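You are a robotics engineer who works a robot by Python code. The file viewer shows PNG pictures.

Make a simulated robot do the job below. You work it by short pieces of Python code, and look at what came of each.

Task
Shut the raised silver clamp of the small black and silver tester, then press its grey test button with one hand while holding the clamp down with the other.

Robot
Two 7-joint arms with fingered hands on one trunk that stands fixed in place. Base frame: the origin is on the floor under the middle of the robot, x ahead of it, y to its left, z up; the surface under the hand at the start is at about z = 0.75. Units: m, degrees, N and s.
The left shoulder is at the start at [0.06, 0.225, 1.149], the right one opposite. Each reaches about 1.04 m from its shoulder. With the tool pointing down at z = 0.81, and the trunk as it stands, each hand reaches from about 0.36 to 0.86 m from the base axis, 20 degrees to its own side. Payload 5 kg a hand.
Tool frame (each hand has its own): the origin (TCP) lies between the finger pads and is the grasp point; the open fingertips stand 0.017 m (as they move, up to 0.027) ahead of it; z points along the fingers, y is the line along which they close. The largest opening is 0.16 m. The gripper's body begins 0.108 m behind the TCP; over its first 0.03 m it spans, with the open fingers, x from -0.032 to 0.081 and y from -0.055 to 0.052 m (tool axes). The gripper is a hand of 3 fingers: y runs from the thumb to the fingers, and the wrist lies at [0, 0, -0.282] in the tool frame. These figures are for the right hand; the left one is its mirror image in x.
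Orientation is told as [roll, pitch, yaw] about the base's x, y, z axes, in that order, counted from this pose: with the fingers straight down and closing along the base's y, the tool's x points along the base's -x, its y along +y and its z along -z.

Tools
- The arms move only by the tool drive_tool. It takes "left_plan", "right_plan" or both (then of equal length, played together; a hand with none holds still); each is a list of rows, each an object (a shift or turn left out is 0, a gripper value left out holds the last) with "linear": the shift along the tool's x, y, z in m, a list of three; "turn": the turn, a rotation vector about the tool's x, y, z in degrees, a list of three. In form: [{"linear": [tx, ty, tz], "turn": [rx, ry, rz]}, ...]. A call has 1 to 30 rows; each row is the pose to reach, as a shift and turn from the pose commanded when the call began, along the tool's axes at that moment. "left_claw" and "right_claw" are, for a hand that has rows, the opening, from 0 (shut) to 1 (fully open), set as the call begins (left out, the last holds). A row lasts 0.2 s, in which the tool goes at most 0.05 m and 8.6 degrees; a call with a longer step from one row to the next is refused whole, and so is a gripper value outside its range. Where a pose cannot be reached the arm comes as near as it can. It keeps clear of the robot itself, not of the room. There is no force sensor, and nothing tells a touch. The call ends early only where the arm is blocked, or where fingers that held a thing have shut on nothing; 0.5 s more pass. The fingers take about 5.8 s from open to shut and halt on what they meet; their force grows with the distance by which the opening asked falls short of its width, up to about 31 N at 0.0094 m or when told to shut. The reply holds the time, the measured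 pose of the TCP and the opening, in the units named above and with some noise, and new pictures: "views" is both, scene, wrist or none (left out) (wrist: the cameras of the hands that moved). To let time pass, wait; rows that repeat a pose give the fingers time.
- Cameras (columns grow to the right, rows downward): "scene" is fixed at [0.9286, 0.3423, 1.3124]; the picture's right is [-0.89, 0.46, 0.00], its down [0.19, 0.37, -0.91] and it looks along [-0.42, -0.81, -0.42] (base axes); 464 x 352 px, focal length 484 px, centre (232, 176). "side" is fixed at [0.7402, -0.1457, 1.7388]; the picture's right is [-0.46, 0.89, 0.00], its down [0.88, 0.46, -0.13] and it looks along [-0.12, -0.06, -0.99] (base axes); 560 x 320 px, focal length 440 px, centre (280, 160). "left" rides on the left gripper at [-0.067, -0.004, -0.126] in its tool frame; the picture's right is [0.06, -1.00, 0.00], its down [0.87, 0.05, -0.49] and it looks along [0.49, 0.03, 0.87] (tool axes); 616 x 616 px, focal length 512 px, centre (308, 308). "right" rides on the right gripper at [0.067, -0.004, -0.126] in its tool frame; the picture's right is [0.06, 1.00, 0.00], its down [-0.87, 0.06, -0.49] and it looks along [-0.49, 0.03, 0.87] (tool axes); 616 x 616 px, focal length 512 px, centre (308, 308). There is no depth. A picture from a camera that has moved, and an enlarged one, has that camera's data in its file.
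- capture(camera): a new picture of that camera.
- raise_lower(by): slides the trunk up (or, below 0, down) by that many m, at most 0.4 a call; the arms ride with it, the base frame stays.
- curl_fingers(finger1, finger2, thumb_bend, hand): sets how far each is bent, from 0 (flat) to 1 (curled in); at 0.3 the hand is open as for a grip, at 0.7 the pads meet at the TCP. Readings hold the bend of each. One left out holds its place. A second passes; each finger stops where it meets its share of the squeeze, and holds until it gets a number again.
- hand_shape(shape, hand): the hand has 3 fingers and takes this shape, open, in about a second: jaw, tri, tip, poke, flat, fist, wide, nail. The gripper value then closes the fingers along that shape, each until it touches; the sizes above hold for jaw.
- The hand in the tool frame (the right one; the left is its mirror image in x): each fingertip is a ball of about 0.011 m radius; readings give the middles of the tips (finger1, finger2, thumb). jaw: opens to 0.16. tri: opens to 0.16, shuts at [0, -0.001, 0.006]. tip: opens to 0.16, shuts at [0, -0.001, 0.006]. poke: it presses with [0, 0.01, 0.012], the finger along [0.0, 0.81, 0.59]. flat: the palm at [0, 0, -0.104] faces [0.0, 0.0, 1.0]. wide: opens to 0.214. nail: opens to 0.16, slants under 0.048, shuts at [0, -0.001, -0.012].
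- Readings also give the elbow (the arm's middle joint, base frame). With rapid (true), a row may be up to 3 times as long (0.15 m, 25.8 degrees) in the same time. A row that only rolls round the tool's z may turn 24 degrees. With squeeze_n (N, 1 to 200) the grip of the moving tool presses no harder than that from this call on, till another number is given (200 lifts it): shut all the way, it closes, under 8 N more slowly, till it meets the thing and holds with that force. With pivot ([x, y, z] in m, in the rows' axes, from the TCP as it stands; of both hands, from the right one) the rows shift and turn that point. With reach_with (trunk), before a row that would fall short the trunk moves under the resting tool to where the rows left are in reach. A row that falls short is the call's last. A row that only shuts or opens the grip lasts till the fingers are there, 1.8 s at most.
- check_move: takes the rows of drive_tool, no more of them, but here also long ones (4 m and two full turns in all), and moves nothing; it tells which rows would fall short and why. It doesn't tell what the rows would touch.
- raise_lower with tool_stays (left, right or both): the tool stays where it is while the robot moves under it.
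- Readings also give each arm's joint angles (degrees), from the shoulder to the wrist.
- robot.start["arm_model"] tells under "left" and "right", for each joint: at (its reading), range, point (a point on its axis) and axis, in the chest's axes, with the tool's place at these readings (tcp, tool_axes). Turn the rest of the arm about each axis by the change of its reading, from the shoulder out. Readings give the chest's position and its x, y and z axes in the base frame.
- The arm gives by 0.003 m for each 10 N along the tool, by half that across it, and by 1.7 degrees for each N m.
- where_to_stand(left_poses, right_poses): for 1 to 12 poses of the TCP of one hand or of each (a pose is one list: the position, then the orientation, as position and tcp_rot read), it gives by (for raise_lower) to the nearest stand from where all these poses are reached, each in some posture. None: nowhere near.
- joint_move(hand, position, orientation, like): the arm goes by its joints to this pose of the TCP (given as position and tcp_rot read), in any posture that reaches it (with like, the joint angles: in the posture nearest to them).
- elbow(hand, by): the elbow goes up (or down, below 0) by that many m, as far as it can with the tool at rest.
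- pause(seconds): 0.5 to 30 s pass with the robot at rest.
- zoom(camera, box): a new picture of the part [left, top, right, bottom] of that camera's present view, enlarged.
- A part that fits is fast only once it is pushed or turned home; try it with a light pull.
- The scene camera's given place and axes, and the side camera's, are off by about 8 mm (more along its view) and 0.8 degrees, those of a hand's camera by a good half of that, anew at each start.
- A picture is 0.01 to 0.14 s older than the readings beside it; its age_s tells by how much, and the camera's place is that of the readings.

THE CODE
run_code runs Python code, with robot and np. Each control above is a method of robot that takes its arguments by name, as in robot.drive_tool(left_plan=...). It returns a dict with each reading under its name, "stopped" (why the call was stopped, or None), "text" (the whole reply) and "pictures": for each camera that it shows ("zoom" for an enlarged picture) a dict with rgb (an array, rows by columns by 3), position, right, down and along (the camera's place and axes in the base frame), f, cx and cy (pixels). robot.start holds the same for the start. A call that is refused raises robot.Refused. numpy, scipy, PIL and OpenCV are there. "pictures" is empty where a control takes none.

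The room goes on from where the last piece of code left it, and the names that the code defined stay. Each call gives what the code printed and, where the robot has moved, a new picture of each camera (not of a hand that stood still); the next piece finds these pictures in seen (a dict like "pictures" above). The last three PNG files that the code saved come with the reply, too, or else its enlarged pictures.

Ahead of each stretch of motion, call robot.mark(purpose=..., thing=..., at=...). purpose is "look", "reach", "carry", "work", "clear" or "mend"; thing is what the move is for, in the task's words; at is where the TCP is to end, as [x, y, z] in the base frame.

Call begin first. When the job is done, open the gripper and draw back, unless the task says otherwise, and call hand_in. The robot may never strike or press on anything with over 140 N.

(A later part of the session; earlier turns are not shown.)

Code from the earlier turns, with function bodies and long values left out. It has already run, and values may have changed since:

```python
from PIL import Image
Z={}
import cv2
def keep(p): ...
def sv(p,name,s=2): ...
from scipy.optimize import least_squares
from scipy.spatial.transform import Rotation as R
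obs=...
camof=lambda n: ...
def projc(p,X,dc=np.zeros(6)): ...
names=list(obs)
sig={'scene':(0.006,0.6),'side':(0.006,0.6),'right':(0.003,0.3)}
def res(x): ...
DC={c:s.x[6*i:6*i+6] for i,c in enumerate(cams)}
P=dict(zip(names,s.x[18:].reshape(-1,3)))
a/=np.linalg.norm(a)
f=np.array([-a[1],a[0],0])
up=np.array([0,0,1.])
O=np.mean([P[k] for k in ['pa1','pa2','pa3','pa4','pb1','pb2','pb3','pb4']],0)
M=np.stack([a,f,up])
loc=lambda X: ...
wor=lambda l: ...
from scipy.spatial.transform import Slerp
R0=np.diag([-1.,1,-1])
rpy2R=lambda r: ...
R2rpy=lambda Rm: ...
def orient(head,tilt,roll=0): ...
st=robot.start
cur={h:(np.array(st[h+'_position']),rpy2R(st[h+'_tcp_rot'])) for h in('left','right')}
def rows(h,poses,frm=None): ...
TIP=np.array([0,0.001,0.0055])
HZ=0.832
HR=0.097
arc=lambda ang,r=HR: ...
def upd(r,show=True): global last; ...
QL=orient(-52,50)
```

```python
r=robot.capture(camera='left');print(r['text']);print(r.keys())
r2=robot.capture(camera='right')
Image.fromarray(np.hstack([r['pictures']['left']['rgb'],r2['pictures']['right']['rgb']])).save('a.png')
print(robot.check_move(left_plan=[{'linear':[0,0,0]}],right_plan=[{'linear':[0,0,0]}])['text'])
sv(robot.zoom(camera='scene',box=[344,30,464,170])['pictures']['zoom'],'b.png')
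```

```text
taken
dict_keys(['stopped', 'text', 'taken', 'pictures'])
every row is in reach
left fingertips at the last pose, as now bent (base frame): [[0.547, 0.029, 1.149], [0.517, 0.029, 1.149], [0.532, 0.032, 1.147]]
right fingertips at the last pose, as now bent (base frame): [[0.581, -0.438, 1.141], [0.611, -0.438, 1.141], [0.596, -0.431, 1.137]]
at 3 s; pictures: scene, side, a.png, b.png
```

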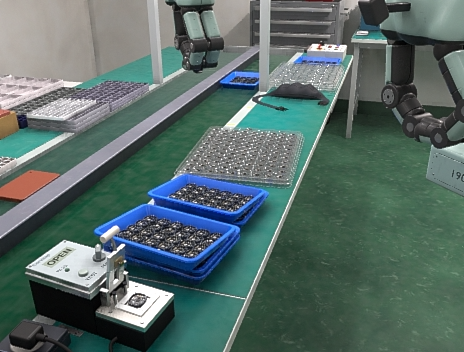

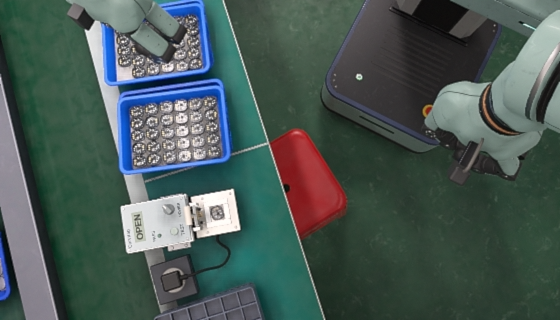

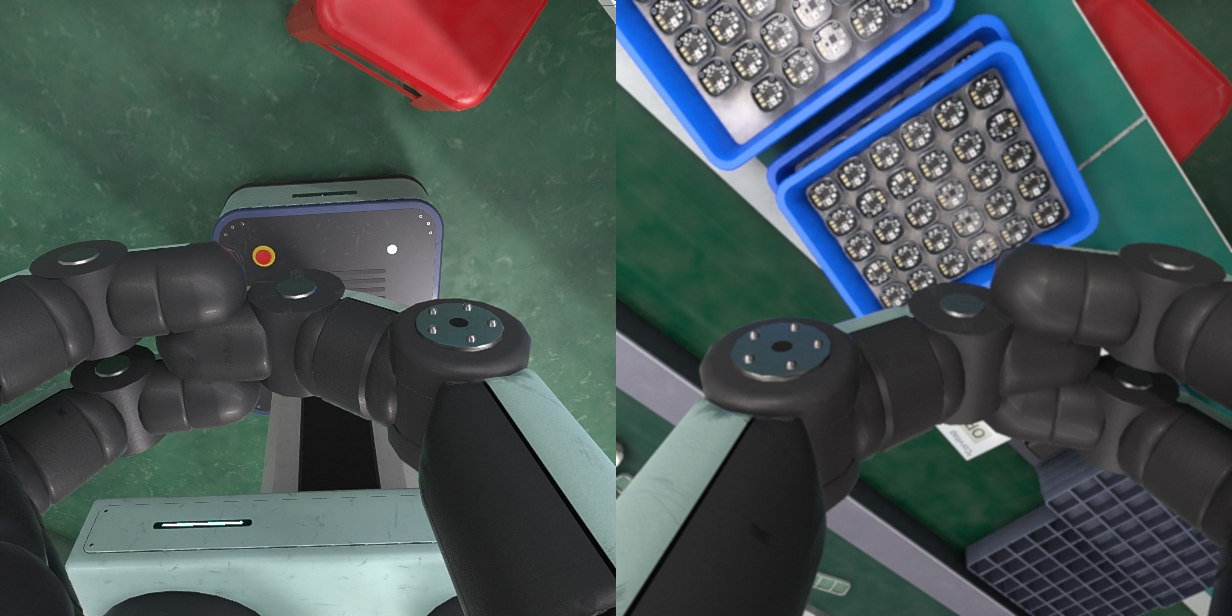

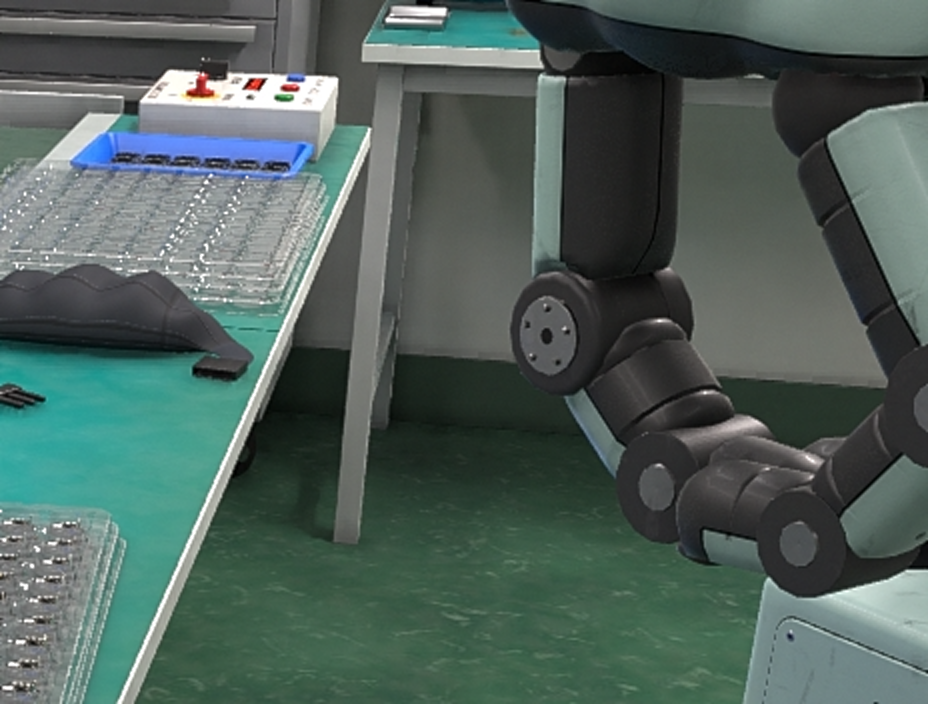

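```python
robot.mark(purpose='mend',thing='left thumb, to be free for the clamp',at=[float(x) for x in cur['left'][0]])
upd(robot.curl_fingers(thumb_bend=0.62,hand='left'))
sv(robot.zoom(camera='scene',box=[344,30,464,170])['pictures']['zoom'],'b.png')
```

```text
clock: 4.5
left_position: [0.532, 0.0032, 1.1236]
left_tcp_rot: [0.1, 0.0, 0.0]
left_width: 0.0001
left_shape: fingers
left_bend: [0.74, 0.74, 0.91]
left_fingertips: [[-0.0149, 0.0191, -0.0261], [0.0152, 0.0196, -0.0258], [0.0, 0.0215, -0.0252]]
left_joint angles: [-36.5, 31.0, -6.3, 92.1, -38.0, 80.8, 104.7]
left_elbow: [0.2547, 0.2032, 1.5011]
right_position: [0.5974, -0.4603, 1.1211]
right_tcp_rot: [0.2, 0.0, -0.1]
right_width: 0.0
right_shape: poke
right_bend: [0.71, 0.71, 1.0]
right_fingertips: [[0.0149, 0.0228, -0.0251], [-0.0158, 0.0238, -0.025], [-0.0003, 0.0298, -0.0235]]
right_joint angles: [22.0, 24.3, 11.7, 77.6, -51.8, 90.2, -122.4]
right_elbow: [0.2471, -0.4097, 1.4522]
trunk travel left (down, up): [-0.537, 0.053]
chest position: [-0.0005, 0.0007, 1.1486]
chest axes: [[1.0, 0.0, -0.0001], [0.0, 1.0, 0.0001], [0.0001, -0.0001, 1.0]]
at 4 s; pictures: scene, side, b.png
```

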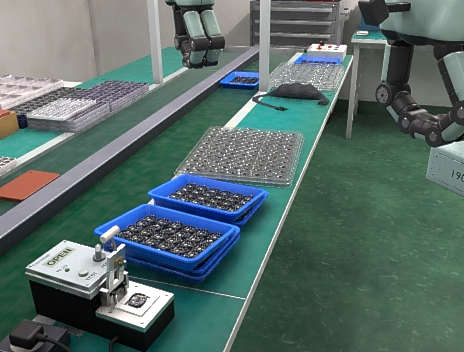

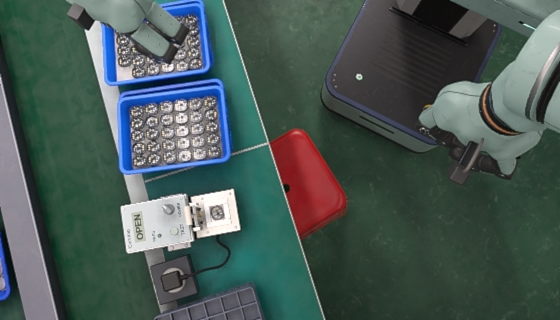

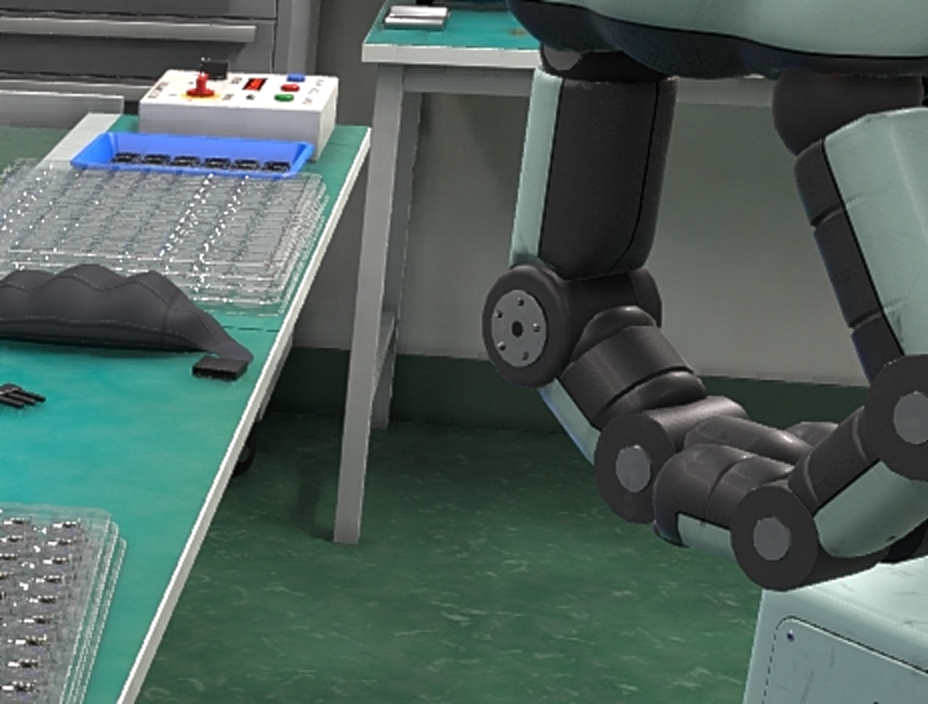

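```python
sv(robot.zoom(camera='left',box=[100,200,380,480])['pictures']['zoom'],'a.png',1.5)
sv(robot.zoom(camera='right',box=[280,200,560,480])['pictures']['zoom'],'b.png',1.5)
sv(robot.zoom(camera='scene',box=[165,25,235,85])['pictures']['zoom'],'c.png')
```

```text
at 4 s; pictures: a.png, b.png, c.png
```

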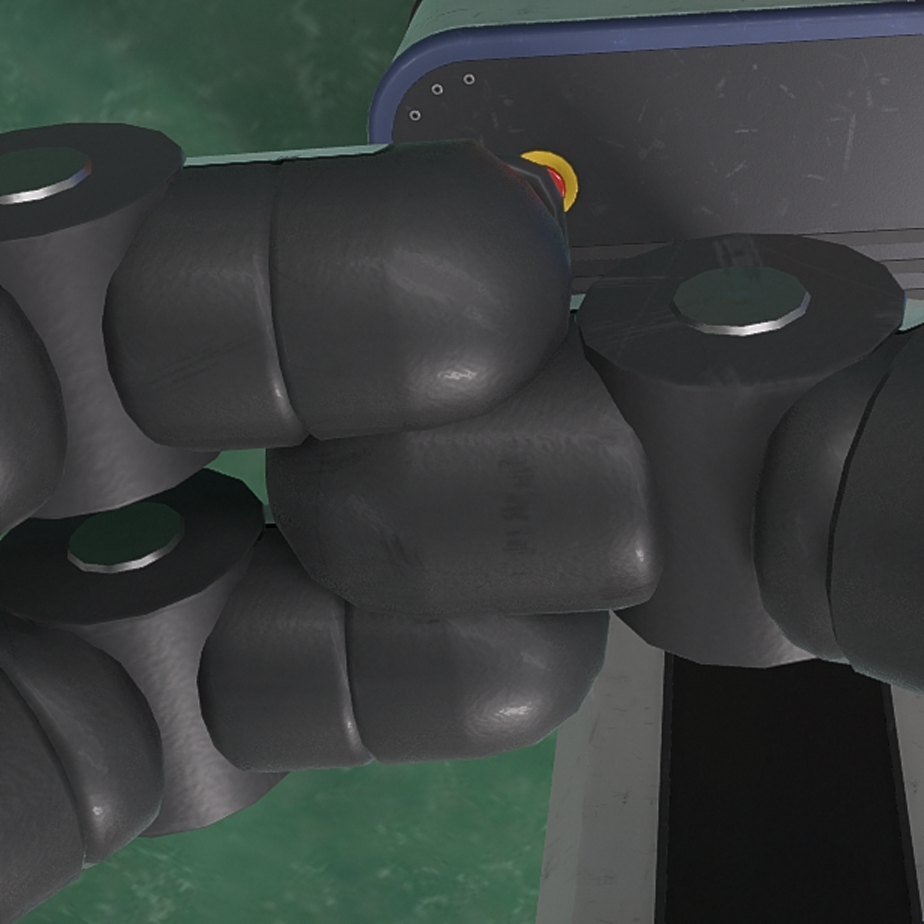

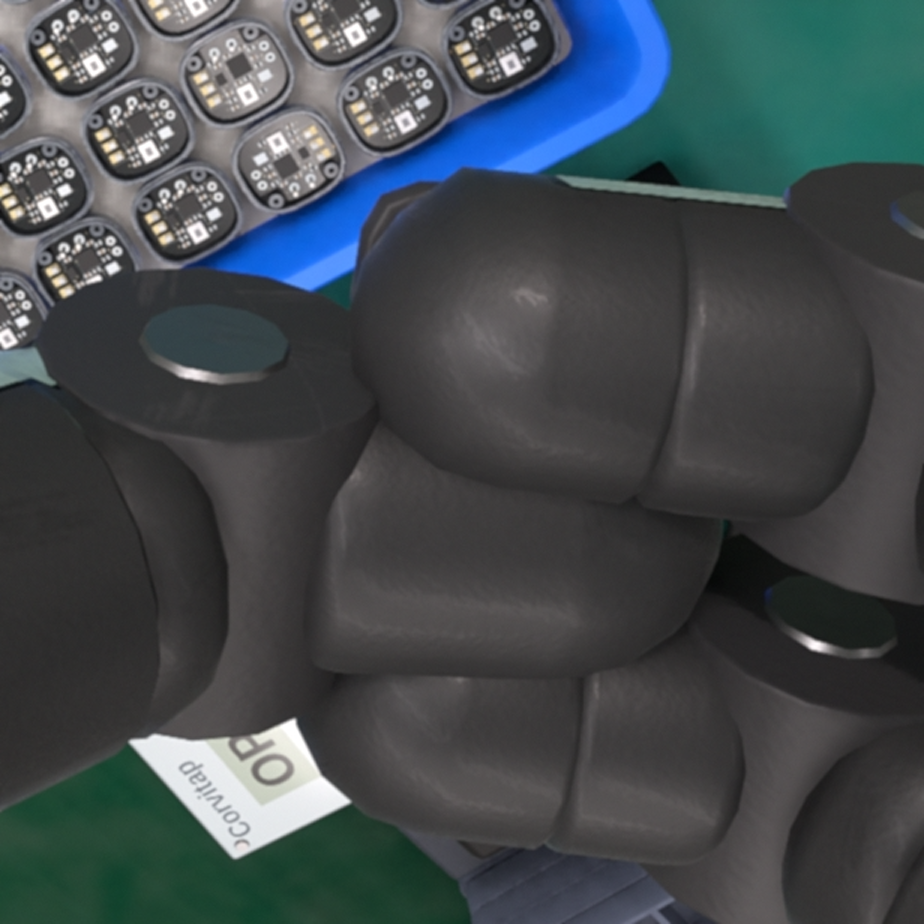

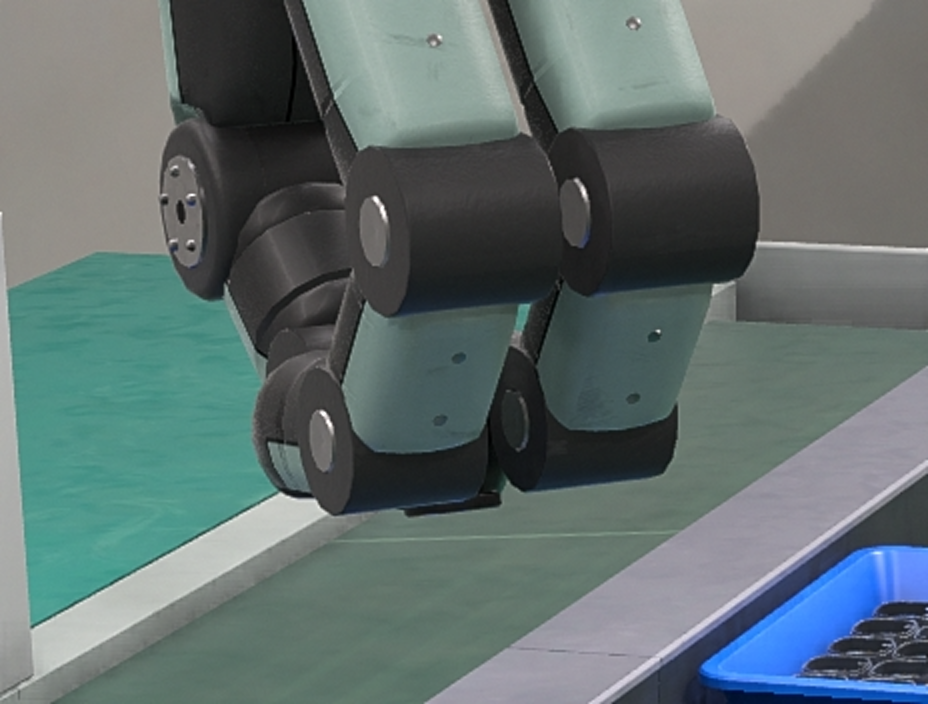

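```python
robot.mark(purpose='mend',thing='right finger, to be free for the test button',at=[float(x) for x in cur['right'][0]])
upd(robot.curl_fingers(finger1=0.45,hand='right'))
Image.fromarray(robot.capture(camera='right')['pictures']['right']['rgb']).save('a.png')
```

```text
clock: 5.8
left_position: [0.532, 0.0032, 1.1236]
left_tcp_rot: [0.1, 0.0, 0.0]
left_width: 0.0004
left_shape: fingers
left_bend: [0.74, 0.74, 0.91]
left_fingertips: [[-0.0154, 0.019, -0.026], [0.0156, 0.0191, -0.026], [0.0001, 0.0211, -0.0246]]
left_joint angles: [-36.5, 31.0, -6.3, 92.1, -38.1, 80.8, 104.7]
left_elbow: [0.2547, 0.2032, 1.5011]
right_position: [0.5974, -0.4603, 1.1211]
right_tcp_rot: [0.2, 0.0, -0.1]
right_width: 0.0017
right_shape: fingers
right_bend: [0.71, 0.72, 1.0]
right_fingertips: [[0.0153, 0.022, -0.0169], [-0.0145, 0.0225, -0.0205], [-0.0001, 0.0296, -0.0176]]
right_joint angles: [22.0, 24.3, 11.7, 77.6, -51.8, 90.2, -122.4]
right_elbow: [0.2471, -0.4097, 1.4522]
trunk travel left (down, up): [-0.537, 0.053]
chest position: [-0.0005, 0.0007, 1.1486]
chest axes: [[1.0, 0.0, -0.0001], [0.0, 1.0, 0.0001], [0.0001, -0.0001, 1.0]]
at 6 s; pictures: scene, side, a.png
```

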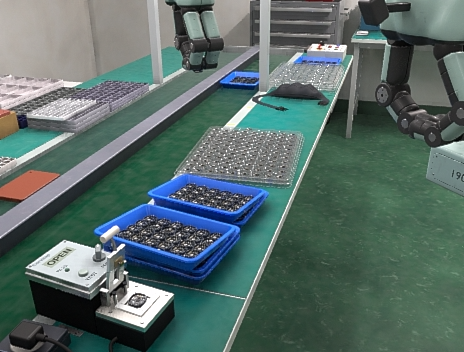

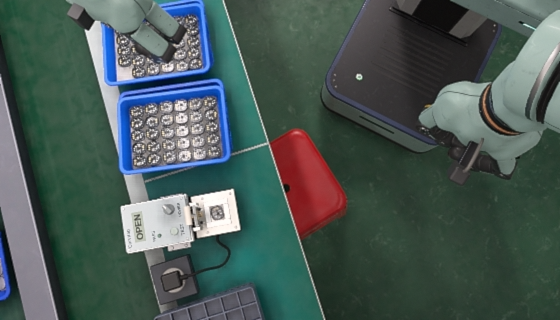

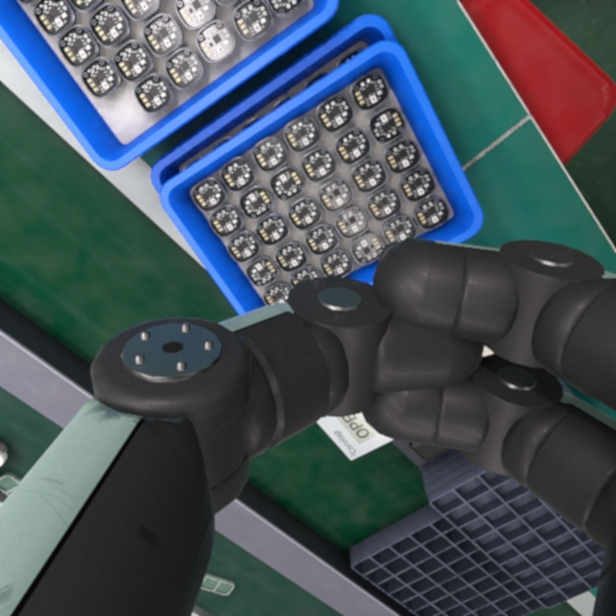

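```python
robot.mark(purpose='mend',thing='left fingers, to be free for the clamp',at=[float(x) for x in cur['left'][0]])
upd(robot.hand_shape(shape='jaw',hand='left'))
```

```text
clock: 6.7
left_position: [0.5319, 0.0033, 1.1236]
left_tcp_rot: [0.1, 0.0, 0.0]
left_width: 0.1599
left_shape: jaw
left_bend: [0.29, 0.29, 0.23]
left_fingertips: [[-0.0148, 0.0925, 0.0066], [0.0154, 0.0926, 0.0068], [-0.0002, -0.0879, 0.008]]
left_joint angles: [-36.5, 31.0, -6.3, 92.1, -38.0, 80.8, 104.7]
left_elbow: [0.2547, 0.2032, 1.5011]
right_position: [0.5974, -0.4603, 1.1211]
right_tcp_rot: [0.2, 0.0, -0.1]
right_width: 0.0017
right_shape: fingers
right_bend: [0.71, 0.72, 1.0]
right_fingertips: [[0.0153, 0.022, -0.0169], [-0.015, 0.0222, -0.0204], [0.0, 0.0286, -0.0172]]
right_joint angles: [22.0, 24.3, 11.7, 77.6, -51.8, 90.2, -122.4]
right_elbow: [0.2471, -0.4097, 1.4522]
trunk travel left (down, up): [-0.537, 0.053]
chest position: [-0.0005, 0.0007, 1.1486]
chest axes: [[1.0, 0.0, -0.0001], [0.0, 1.0, 0.0001], [0.0001, -0.0001, 1.0]]
at 7 s; pictures: scene, left, side
```

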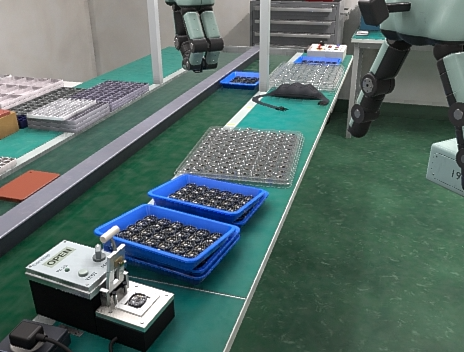

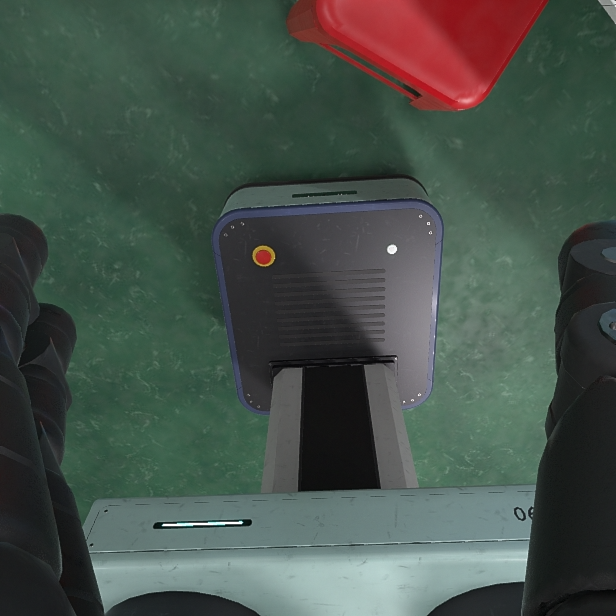

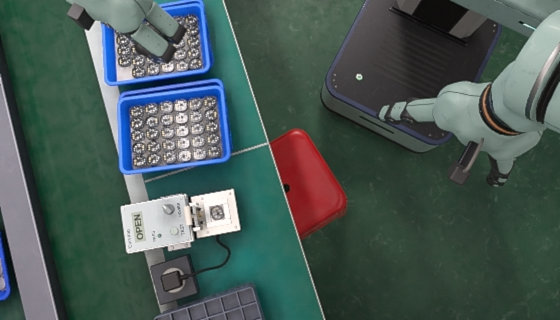

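```python
robot.mark(purpose='mend',thing='right fingers, to be free for the test button',at=[float(x) for x in cur['right'][0]])
upd(robot.hand_shape(shape='jaw',hand='right'),False)
print(last['right_fingertips'],last['left_fingertips'])
ease=lambda t:t*t*(3-2*t)
def line(A,B,n):
    sl=Slerp([0,1],R.from_matrix([A[1],B[1]]))
    return [(A[0]+(B[0]-A[0])*ease(i/n),sl(ease(i/n)).as_matrix()) for i in range(1,n+1)]
cmd=dict(cur)
QL=orient(-52,45);TH=np.array([0,-0.051,0.015])
goal=(wor([0,-0.020,0.968])-QL@TH,QL)
ps=line(cmd['left'],goal,16)
rw=rows('left',ps,cmd['left'])
c=robot.check_move(left_plan=rw)['text'];print(c)
assert c.startswith('every row')
robot.mark(purpose='reach',thing='raised silver clamp of the tester',at=[float(x) for x in goal[0]])
upd(robot.drive_tool(left_plan=rw,left_claw=0.5));cmd['left']=goal
print(goal[0],R2rpy(QL))
def tips(h): return [cur[h][0]+cur[h][1]@np.array(t) for t in last[h+'_fingertips']]
print([loc(t) for t in tips('left')])
```

```text
[[0.0149, 0.0919, 0.007], [-0.0154, 0.0916, 0.0059], [0.0, -0.091, 0.0073]] [[-0.0155, 0.0908, 0.0067], [0.0148, 0.0909, 0.0065], [-0.0005, -0.0923, 0.0047]]
every row is in reach
left fingertips at the last pose, as now bent (base frame): [[0.767, -0.233, 0.874], [0.743, -0.252, 0.874], [0.834, -0.343, 1.005]]
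clock: 11.2
left_position: [0.7917, -0.2875, 0.9446]
left_tcp_rot: [-44.8, 0.3, 38.2]
left_width: 0.0795
left_shape: jaw
left_bend: [0.5, 0.5, 0.5]
left_fingertips: [[-0.0157, 0.0507, 0.0056], [0.015, 0.0495, 0.0062], [-0.0006, -0.0518, 0.0052]]
left_joint angles: [-28.4, 74.7, 0.3, 55.0, 0.4, 22.6, 140.9]
left_elbow: [0.4106, 0.0702, 1.2772]
right_position: [0.5974, -0.4606, 1.121]
right_tcp_rot: [0.2, 0.0, -0.1]
right_width: 0.1601
right_shape: jaw
right_bend: [0.3, 0.3, 0.28]
right_fingertips: [[0.015, 0.0898, 0.0071], [-0.0154, 0.0916, 0.0059], [-0.0001, -0.0916, 0.0044]]
right_joint angles: [22.0, 24.4, 11.7, 77.6, -51.8, 90.2, -122.4]
right_elbow: [0.2471, -0.4097, 1.4522]
left joints allow a turn about the tool's z of: [350.0, -70.0]
trunk travel left (down, up): [-0.537, 0.053]
chest position: [-0.0006, 0.0004, 1.1486]
chest axes: [[1.0, 0.0, 0.0], [0.0, 1.0, 0.0004], [0.0, -0.0004, 1.0]]
[ 0.7915 -0.2889  0.9425] [-45.   0.  38.]
[array([0.0164, 0.0597, 0.9048]), array([-0.0143,  0.0584,  0.9054]), array([ 0.0019, -0.0127,  0.9774])]
at 11 s; pictures: scene, right, left, side
```

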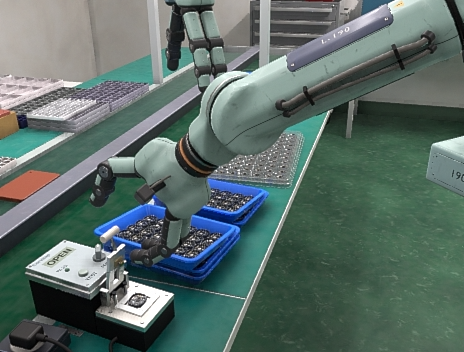

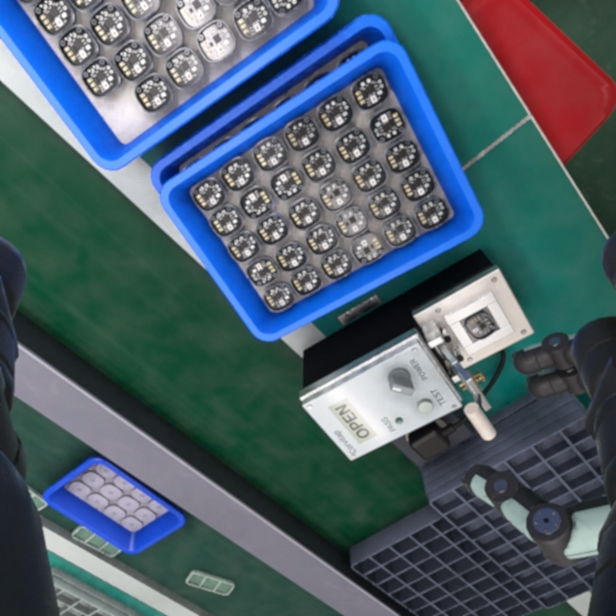

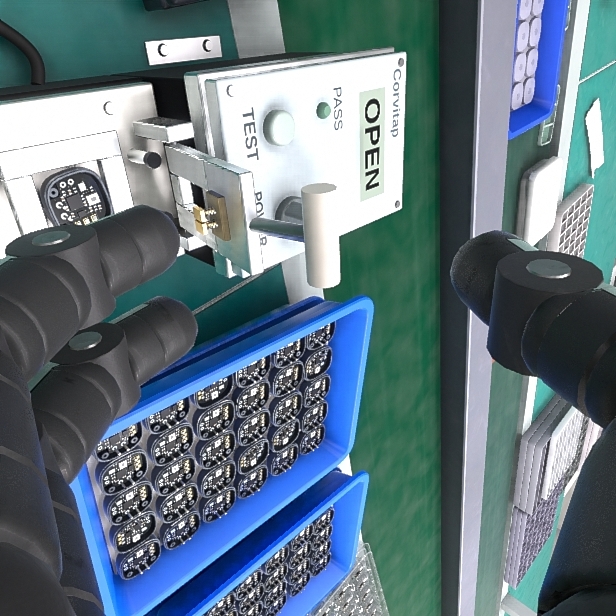

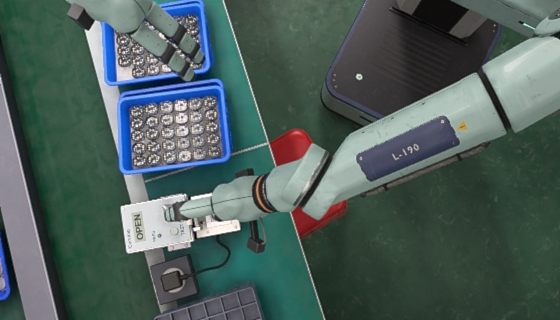

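```python
DC['left']=np.zeros(6)
def overlay(p,cam,pts,name,s=2,balls=[]):
    im=cv2.resize(p['rgb'],None,fx=s,fy=s,interpolation=cv2.INTER_CUBIC).copy()
    for X in pts:
        u,v=projc(p,X,DC[cam])*s
        cv2.drawMarker(im,(int(round(u)),int(round(v))),(255,0,0),cv2.MARKER_CROSS,10,1)
    for X in balls:
        u,v=projc(p,X,DC[cam])*s
        cv2.circle(im,(int(round(u)),int(round(v))),int(s*p['f']*0.011/((X-p['position'])@p['along'])),(255,255,0),1)
    Image.fromarray(im).save(name)
Z['left1']=robot.zoom(camera='left',box=[80,30,400,350])['pictures']['zoom']
overlay(Z['left1'],'left',P.values(),'a.png',2,tips('left'))
Z['scene5']=robot.zoom(camera='scene',box=[70,165,190,285])['pictures']['zoom']
overlay(Z['scene5'],'scene',P.values(),'b.png',2,tips('left'))
Z['right5']=robot.zoom(camera='right',box=[400,320,600,520])['pictures']['zoom']
overlay(Z['right5'],'right',P.values(),'c.png',2,tips('left'))
```

```text
at 11 s; pictures: a.png, b.png, c.png
```

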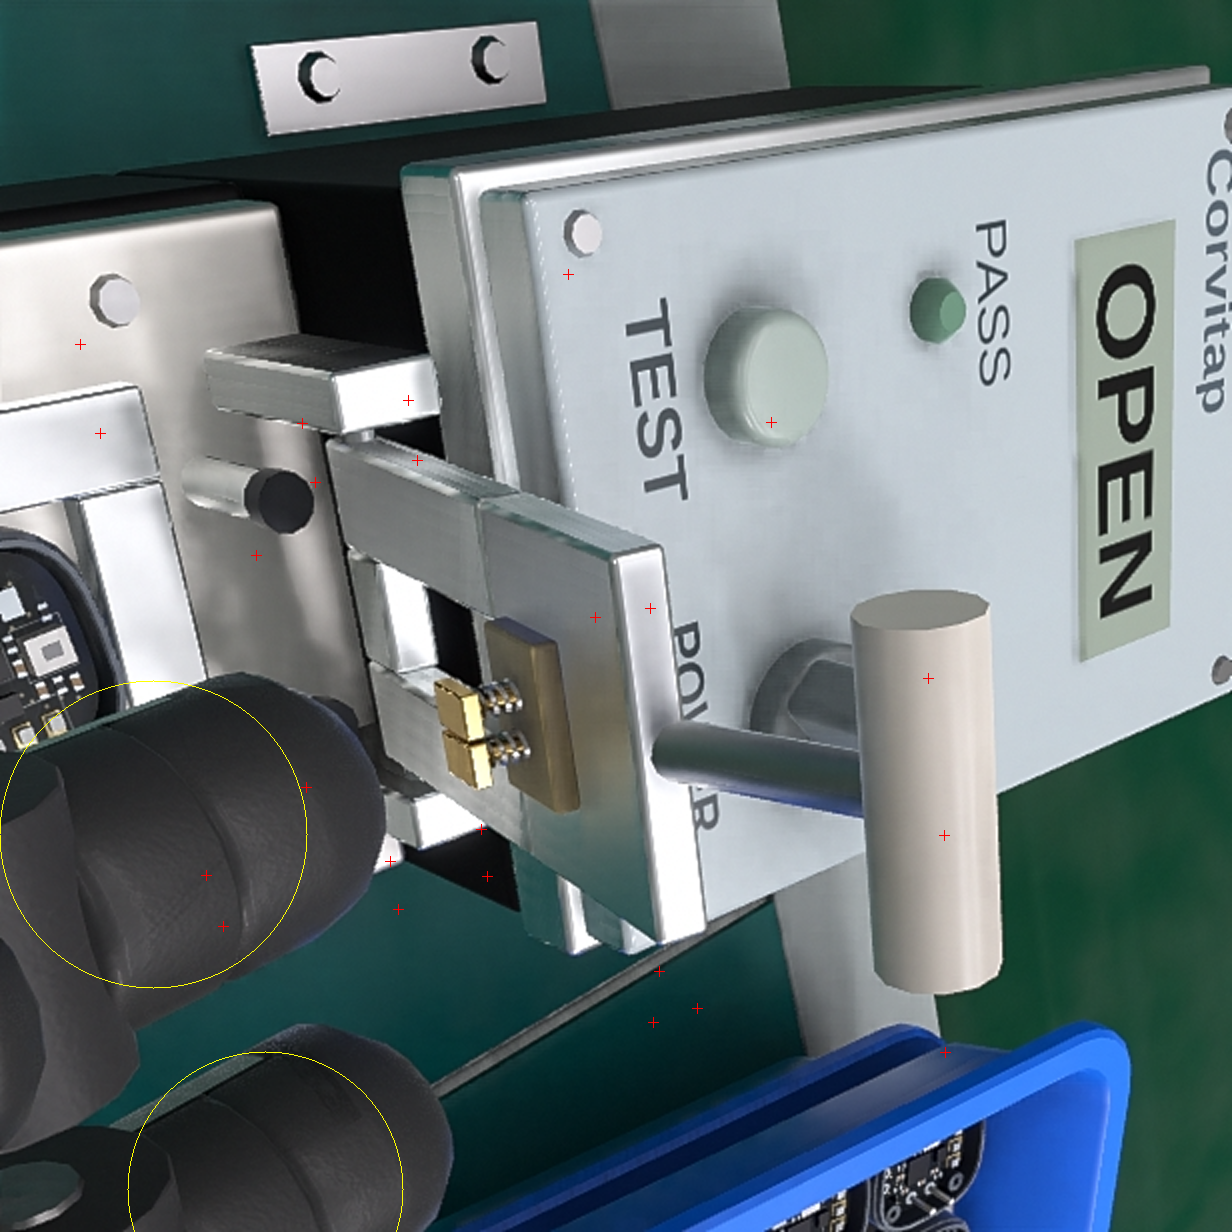

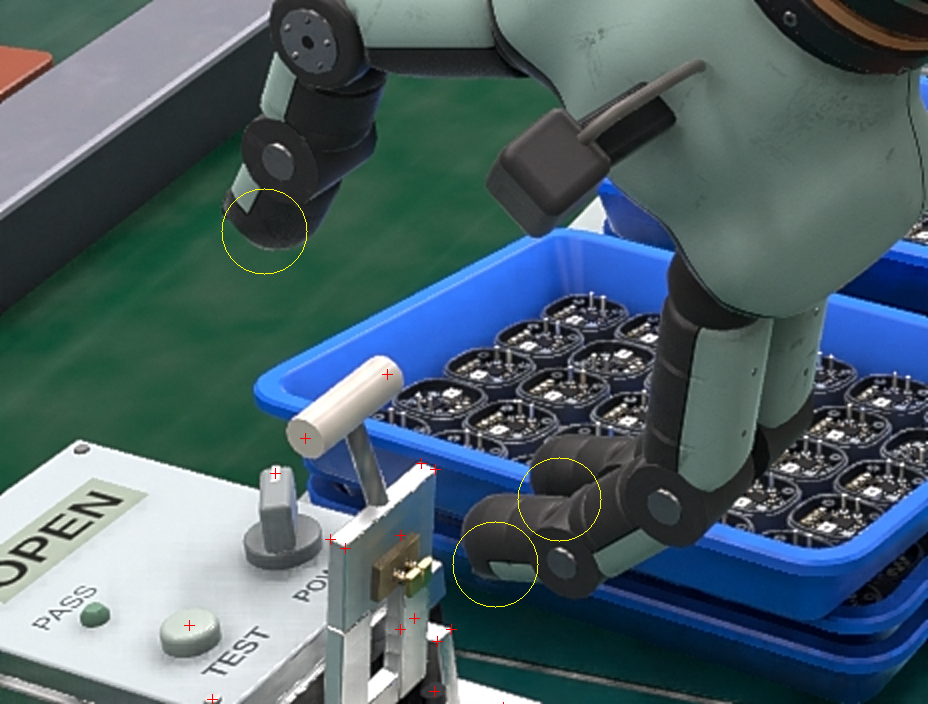

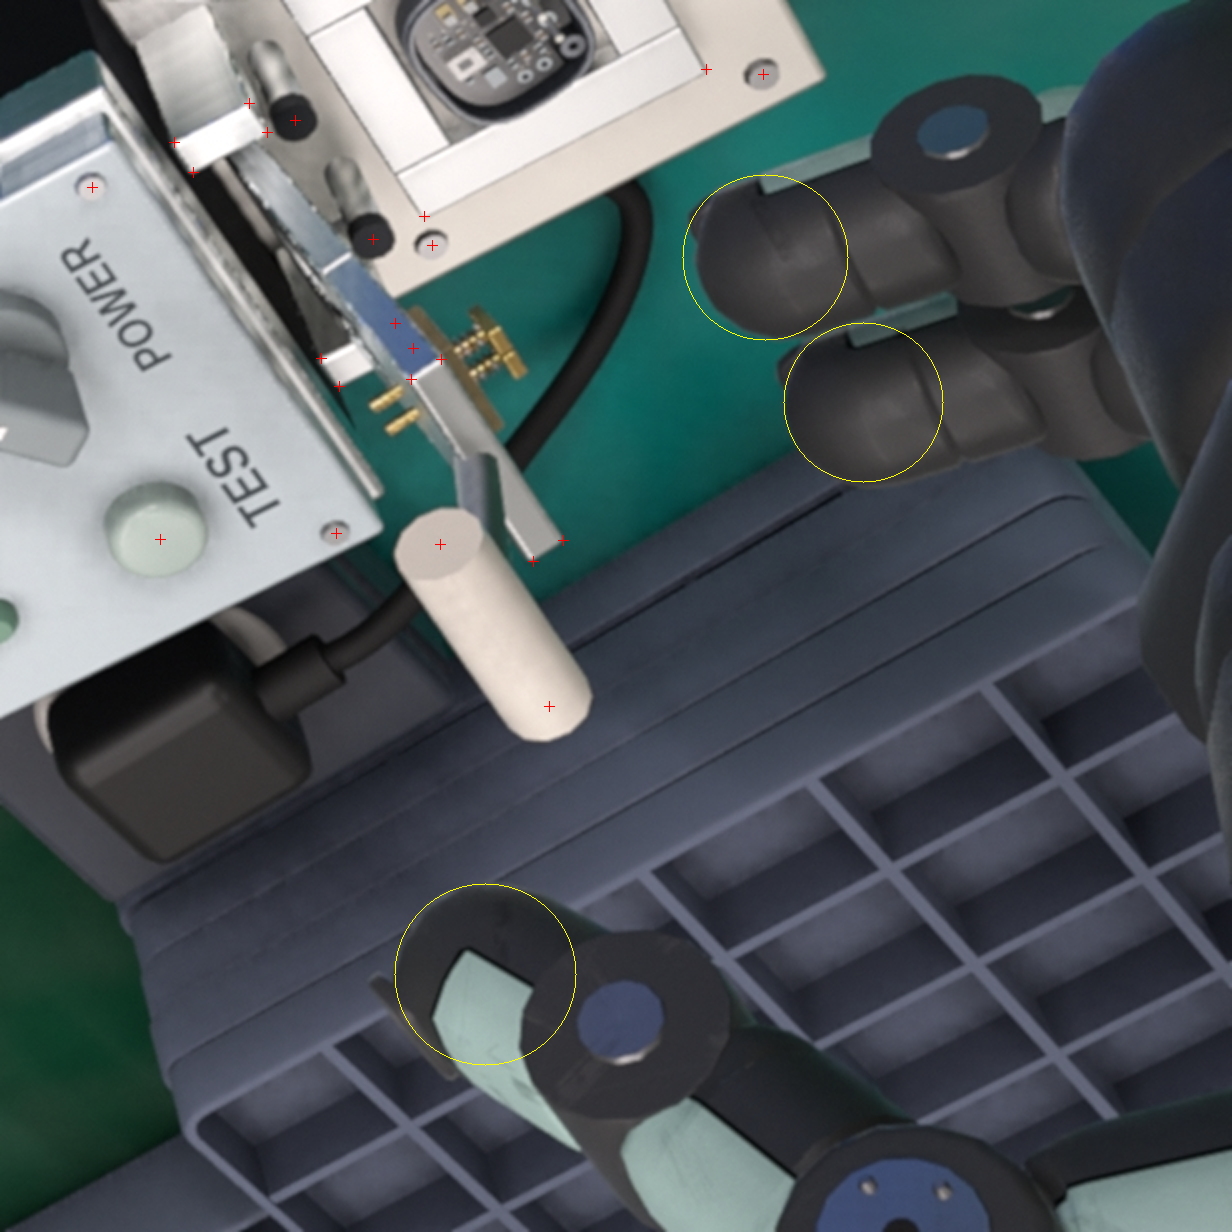

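```python
Z['left0']=seen['left']
for n,uv in {'s4':(117,301),'t2':(585,233),'btn':(781,376),'st2':(285,502),'h2':(921,609),'h1':(938,968),'p2':(611,558),'p4':(663,545),'p1':(660,945),'p3':(706,935),'n4':(139,387),'pb2':(333,374),'pb3':(344,432),'pb1':(433,354),'pb4':(442,412)}.items():
    obs[n].append(('left1',)+uv)
T=tips('left')
known=[(T[2],'scene5',268,208),(T[0],'scene5',503,535),(T[1],'scene5',569,476),
(T[1],'right5',775,259),(T[0],'right5',866,411),(T[2],'right5',487,974),
(T[0],'left1',238,821),(T[1],'left1',318,1158),(T[2],'left0',986,542)]
cams=['scene','side','right','left'];sig['left']=(0.004,0.4);sig['right']=(0.004,0.4)
def res(x):
    dc={c:x[6*i:6*i+6] for i,c in enumerate(cams)}
    Pp=x[24:].reshape(-1,3);r=[]
    for n,X in zip(names,Pp):
        for im,u,v in obs[n]:
            r+=list((projc(Z[im],X,dc[camof(im)])-np.array([u,v])/2)/1.0)
    for X,im,u,v in known:
        sc=Z[im]['f']*0.001/((X-Z[im]['position'])@Z[im]['along'])
        r+=list((projc(Z[im],X,dc[camof(im)])-np.array([u,v])/2)/sc)
    for c in cams:
        r+=list(dc[c][:3]/sig[c][0])+list(np.degrees(dc[c][3:])/sig[c][1])
    return np.array(r)
s=least_squares(res,np.r_[np.zeros(24),np.concatenate([P[n] for n in names])])
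DC={c:s.x[6*i:6*i+6] for i,c in enumerate(cams)}
Pold=P;P=dict(zip(names,s.x[24:].reshape(-1,3)))
for c in cams: print(c,DC[c][:3],np.degrees(DC[c][3:]))
print('rms',np.sqrt(np.mean(s.fun**2)),np.abs(s.fun).max(),s.fun[-42:-24])
C=np.linalg.inv(s.jac.T@s.jac);print(np.sqrt(np.diag(C))[24:27])
print('shift',P['btn']-Pold['btn'],P['h1']-Pold['h1'])
DCT={h:np.r_[cur[h][1].T@DC[h][:3],cur[h][1].T@DC[h][3:]] for h in('left','right')}
a=(P['s3']-P['s2'])+(P['s4']-P['s1']);a[2]=0;a/=np.linalg.norm(a)
f=np.array([-a[1],a[0],0])
O=np.mean([P[k] for k in ['pa1','pa2','pa3','pa4','pb1','pb2','pb3','pb4']],0);O[2]=0
M=np.stack([a,f,up])
for n in names: print(n,loc(P[n]))
print([loc(t) for t in T])
for z in np.arange(0.824,0.838,0.002): print(z,projc(Z['left1'],wor([0.021,0,z]),DC['left'])*2)
```

```text
scene [0.001  0.0047 0.0034] [-0.1722 -0.7322  0.0111]
side [-0.0022  0.0034 -0.0036] [-0.6537  0.1908  0.2112]
right [ 0.0018  0.0008 -0.0049] [-0.0046 -0.0272  0.0544]
left [-0.0018  0.0068  0.0044] [ 0.3514  0.4643 -0.1442]
rms 0.5423303111730033 1.7478047238838599 [ 1.4123 -0.1203  0.2675  0.9783 -0.473  -0.4925 -0.2883  0.048   0.6329 -0.6584  0.0154  1.1813 -0.4055 -0.3963  1.0695 -0.3314 -0.4388 -0.1312]
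[0.0006 0.0007 0.001 ]
shift [ 0.0042  0.0018 -0.0055] [ 0.0037  0.0019 -0.0054]
s1 [-0.0358  0.0156  0.8042]
s2 [-0.0358  0.0752  0.8041]
s3 [0.0356 0.0751 0.8039]
s4 [0.0356 0.0156 0.8043]
t1 [-0.0407 -0.0177  0.8513]
t2 [ 0.0407 -0.0179  0.8507]
btn [ 0.022  -0.0406  0.855 ]
st1 [-0.0141  0.0099  0.8234]
st2 [0.0137 0.0098 0.8233]
h1 [-0.0166  0.0055  0.9237]
h2 [0.0174 0.0052 0.9237]
p1 [-0.0192  0.0157  0.8949]
p2 [0.0199 0.0159 0.8948]
p3 [-0.0194  0.011   0.896 ]
p4 [0.0199 0.0109 0.896 ]
n1 [-0.0274  0.0172  0.8066]
n2 [-0.0272  0.0677  0.8069]
n3 [0.0264 0.0677 0.8076]
n4 [0.0266 0.0172 0.8078]
pa1 [-0.0285 -0.0063  0.8338]
pa2 [-0.0283  0.0065  0.8336]
pa3 [-0.0221  0.0064  0.8337]
pa4 [-0.0222 -0.0065  0.834 ]
pb1 [ 0.0284 -0.0066  0.8339]
pb2 [0.0285 0.0066 0.834 ]
pb3 [0.0223 0.0065 0.834 ]
pb4 [ 0.022  -0.0066  0.8338]
knob [-0.0273 -0.0481  0.8724]
[array([0.0123, 0.0608, 0.9048]), array([-0.0184,  0.0594,  0.9054]), array([-0.0023, -0.0117,  0.9774])]
0.824 [349.4789 422.5222]
0.826 [358.4506 424.4247]
0.828 [367.5225 426.3486]
0.83 [376.6965 428.294 ]
0.832 [385.9741 430.2614]
0.834 [395.3573 432.2512]
0.836 [404.8477 434.2638]
0.838 [414.4473 436.2995]
at 11 s; pictures: none, as the robot has not moved
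```

```python
HZ=0.8262;HR=0.0978
TH=np.array([0,-0.0517,0.0052])
QL=cur['left'][1];cmd['left']=cur['left']
def thumb_path(pts,**kw):
    ps=[(X-QL@TH,QL) for X in pts]
    r=robot.drive_tool(left_plan=rows('left',ps,cmd['left']),**kw);upd(r,False);cmd['left']=ps[-1]
    print(r['stopped'],r['left_position'],r['left_tcp_rot'],r['left_fingertips'])
    print('aim',loc(pts[-1]),'tips',[loc(t) for t in tips('left')])
pts=[wor(l) for l in[(-0.002,-0.0135,0.973),(-0.001,-0.017,0.962),(0,-0.020,0.948),(0,-0.0205,0.935),(0,-0.019,0.9265)]]+[arc(g) for g in(99,96,92,87,81,75,70,67)]
robot.mark(purpose='reach',thing='raised silver clamp of the tester',at=[float(x) for x in arc(99)-QL@TH])
robot.mark(purpose='work',thing='shut the raised silver clamp',at=[float(x) for x in arc(17)-QL@TH])
thumb_path(pts)
def clamp_pts(th):
    Rm=R.from_rotvec(a*np.radians(th-79.0)).as_matrix();H=wor([0,0,HZ])
    return [H+Rm@(P[k]-H) for k in('h1','h2','p1','p2','p3','p4')]
z=robot.zoom(camera='scene',box=[70,200,210,330])['pictures']['zoom']
overlay(z,'scene',clamp_pts(67-17.7),'a.png',2,tips('left'))
```

```text
None [0.7625, -0.248, 0.8797] [-45.0, 0.3, 38.1] [[-0.0157, 0.0507, 0.0056], [0.015, 0.0495, 0.0062], [-0.0006, -0.0518, 0.0052]]
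aim [-0.      0.0379  0.9155] tips [array([0.0138, 0.1097, 0.8398]), array([-0.0169,  0.1084,  0.8404]), array([-0.001 ,  0.0375,  0.9126])]
at 14 s; pictures: scene, left, side, a.png
```

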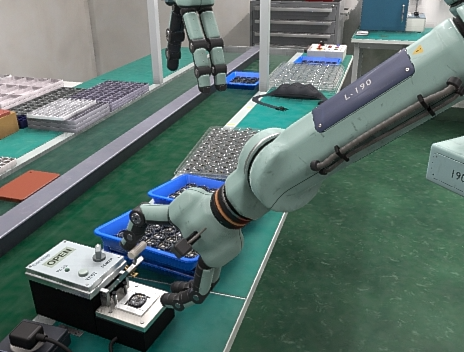

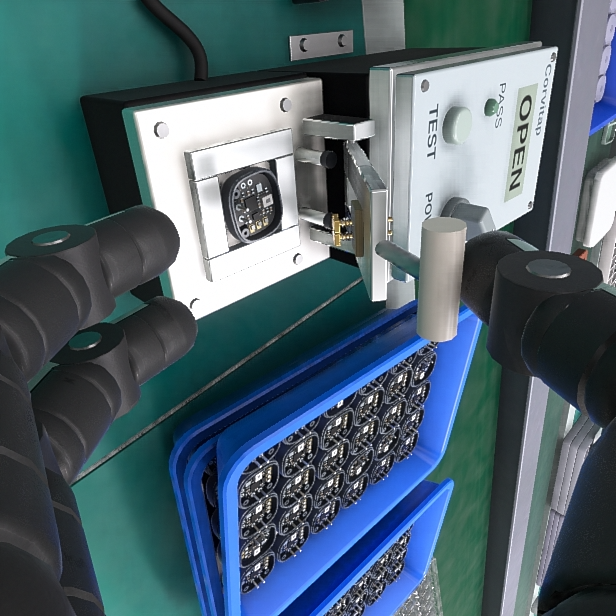

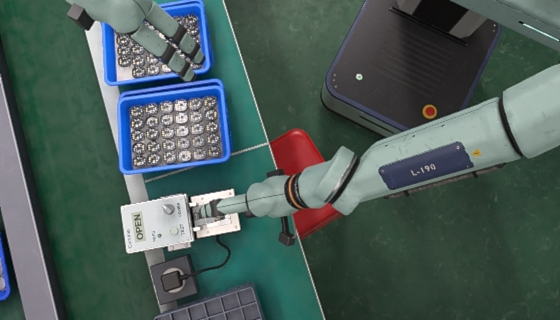

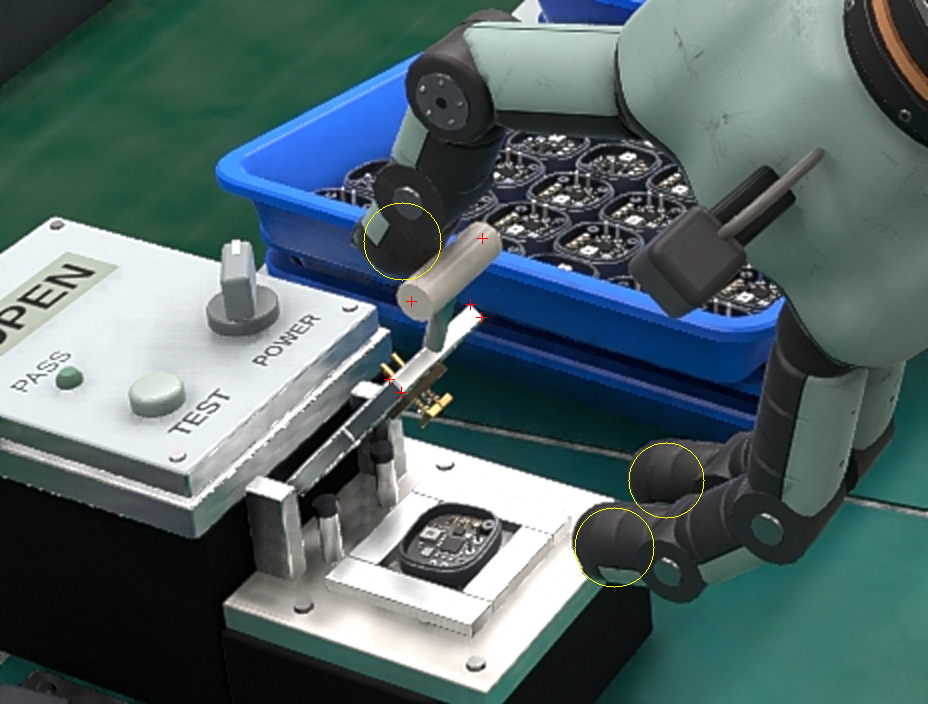

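```python
print(Z['left0']['position'],Z['left1']['position'])
Z['left2']=robot.zoom(camera='left',box=[120,40,500,420])['pictures']['zoom']
print(seen['left']['position'],Z['left2']['position'],cur['left'][1].T@(Z['left2']['position']-cur['left'][0]))
print(rpy2R(st['left_tcp_rot']).T@(st['pictures']['left']['position']-np.array(st['left_position'])))
print(last['text'])
overlay(Z['left2'],'left',[P[k] for k in P if k[0] not in 'h' and k not in('p1','p2','p3','p4')]+clamp_pts(48.7),'a.png',2,tips('left'))
def ray(p,cam,u,v):
    Rm=R.from_rotvec(DC[cam][3:]).as_matrix()
    return p['position']+DC[cam][:3],Rm@(p['along']+p['right']*(u-p['cx'])/p['f']+p['down']*(v-p['cy'])/p['f'])
o,d=ray(Z['scene4'],'scene',850/2,520/2)
for zz in(0.74,0.75,0.76): print(loc(o+d*(zz-o[2])/d[2]))
o,d=ray(Z['scene4'],'scene',845/2,408/2);print(loc(o+d*(0.803-o[2])/d[2]))
```

```text
[ 0.7922 -0.1789  1.0362] [ 0.7922 -0.1789  1.0362]
[ 0.7624 -0.1396  0.9709] [ 0.7624 -0.1396  0.9709] [-0.0663 -0.0044 -0.1251]
[-0.0684 -0.0035 -0.1253]
clock: 14.4
left_position: [0.7625, -0.248, 0.8797]
left_tcp_rot: [-45.0, 0.3, 38.1]
left_width: 0.0794
left_shape: jaw
left_bend: [0.5, 0.5, 0.5]
left_fingertips: [[-0.0157, 0.0507, 0.0056], [0.015, 0.0495, 0.0062], [-0.0006, -0.0518, 0.0052]]
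left_joint angles: [-22.1, 72.8, 5.6, 69.7, -0.2, 8.0, 141.8]
left_elbow: [0.4265, 0.1087, 1.2775]
right_position: [0.5976, -0.4604, 1.1209]
right_tcp_rot: [0.2, 0.0, -0.1]
right_width: 0.1601
right_shape: jaw
right_bend: [0.3, 0.3, 0.28]
right_fingertips: [[0.015, 0.0898, 0.0071], [-0.0154, 0.0916, 0.0059], [-0.0001, -0.0916, 0.0044]]
right_joint angles: [22.0, 24.4, 11.6, 77.5, -51.8, 90.2, -122.4]
right_elbow: [0.2471, -0.4097, 1.4522]
left joints allow a turn about the tool's z of: [360.0, -90.0]
trunk travel left (down, up): [-0.537, 0.053]
chest position: [-0.0004, 0.0006, 1.1485]
chest axes: [[1.0, 0.0, -0.0001], [0.0, 1.0, 0.0002], [0.0001, -0.0002, 1.0]]
[-0.0593  0.0717  0.74  ]
[-0.0496  0.0782  0.75  ]
[-0.0399  0.0846  0.76  ]
[-0.0431  0.084   0.803 ]
at 14 s; pictures: a.png
```

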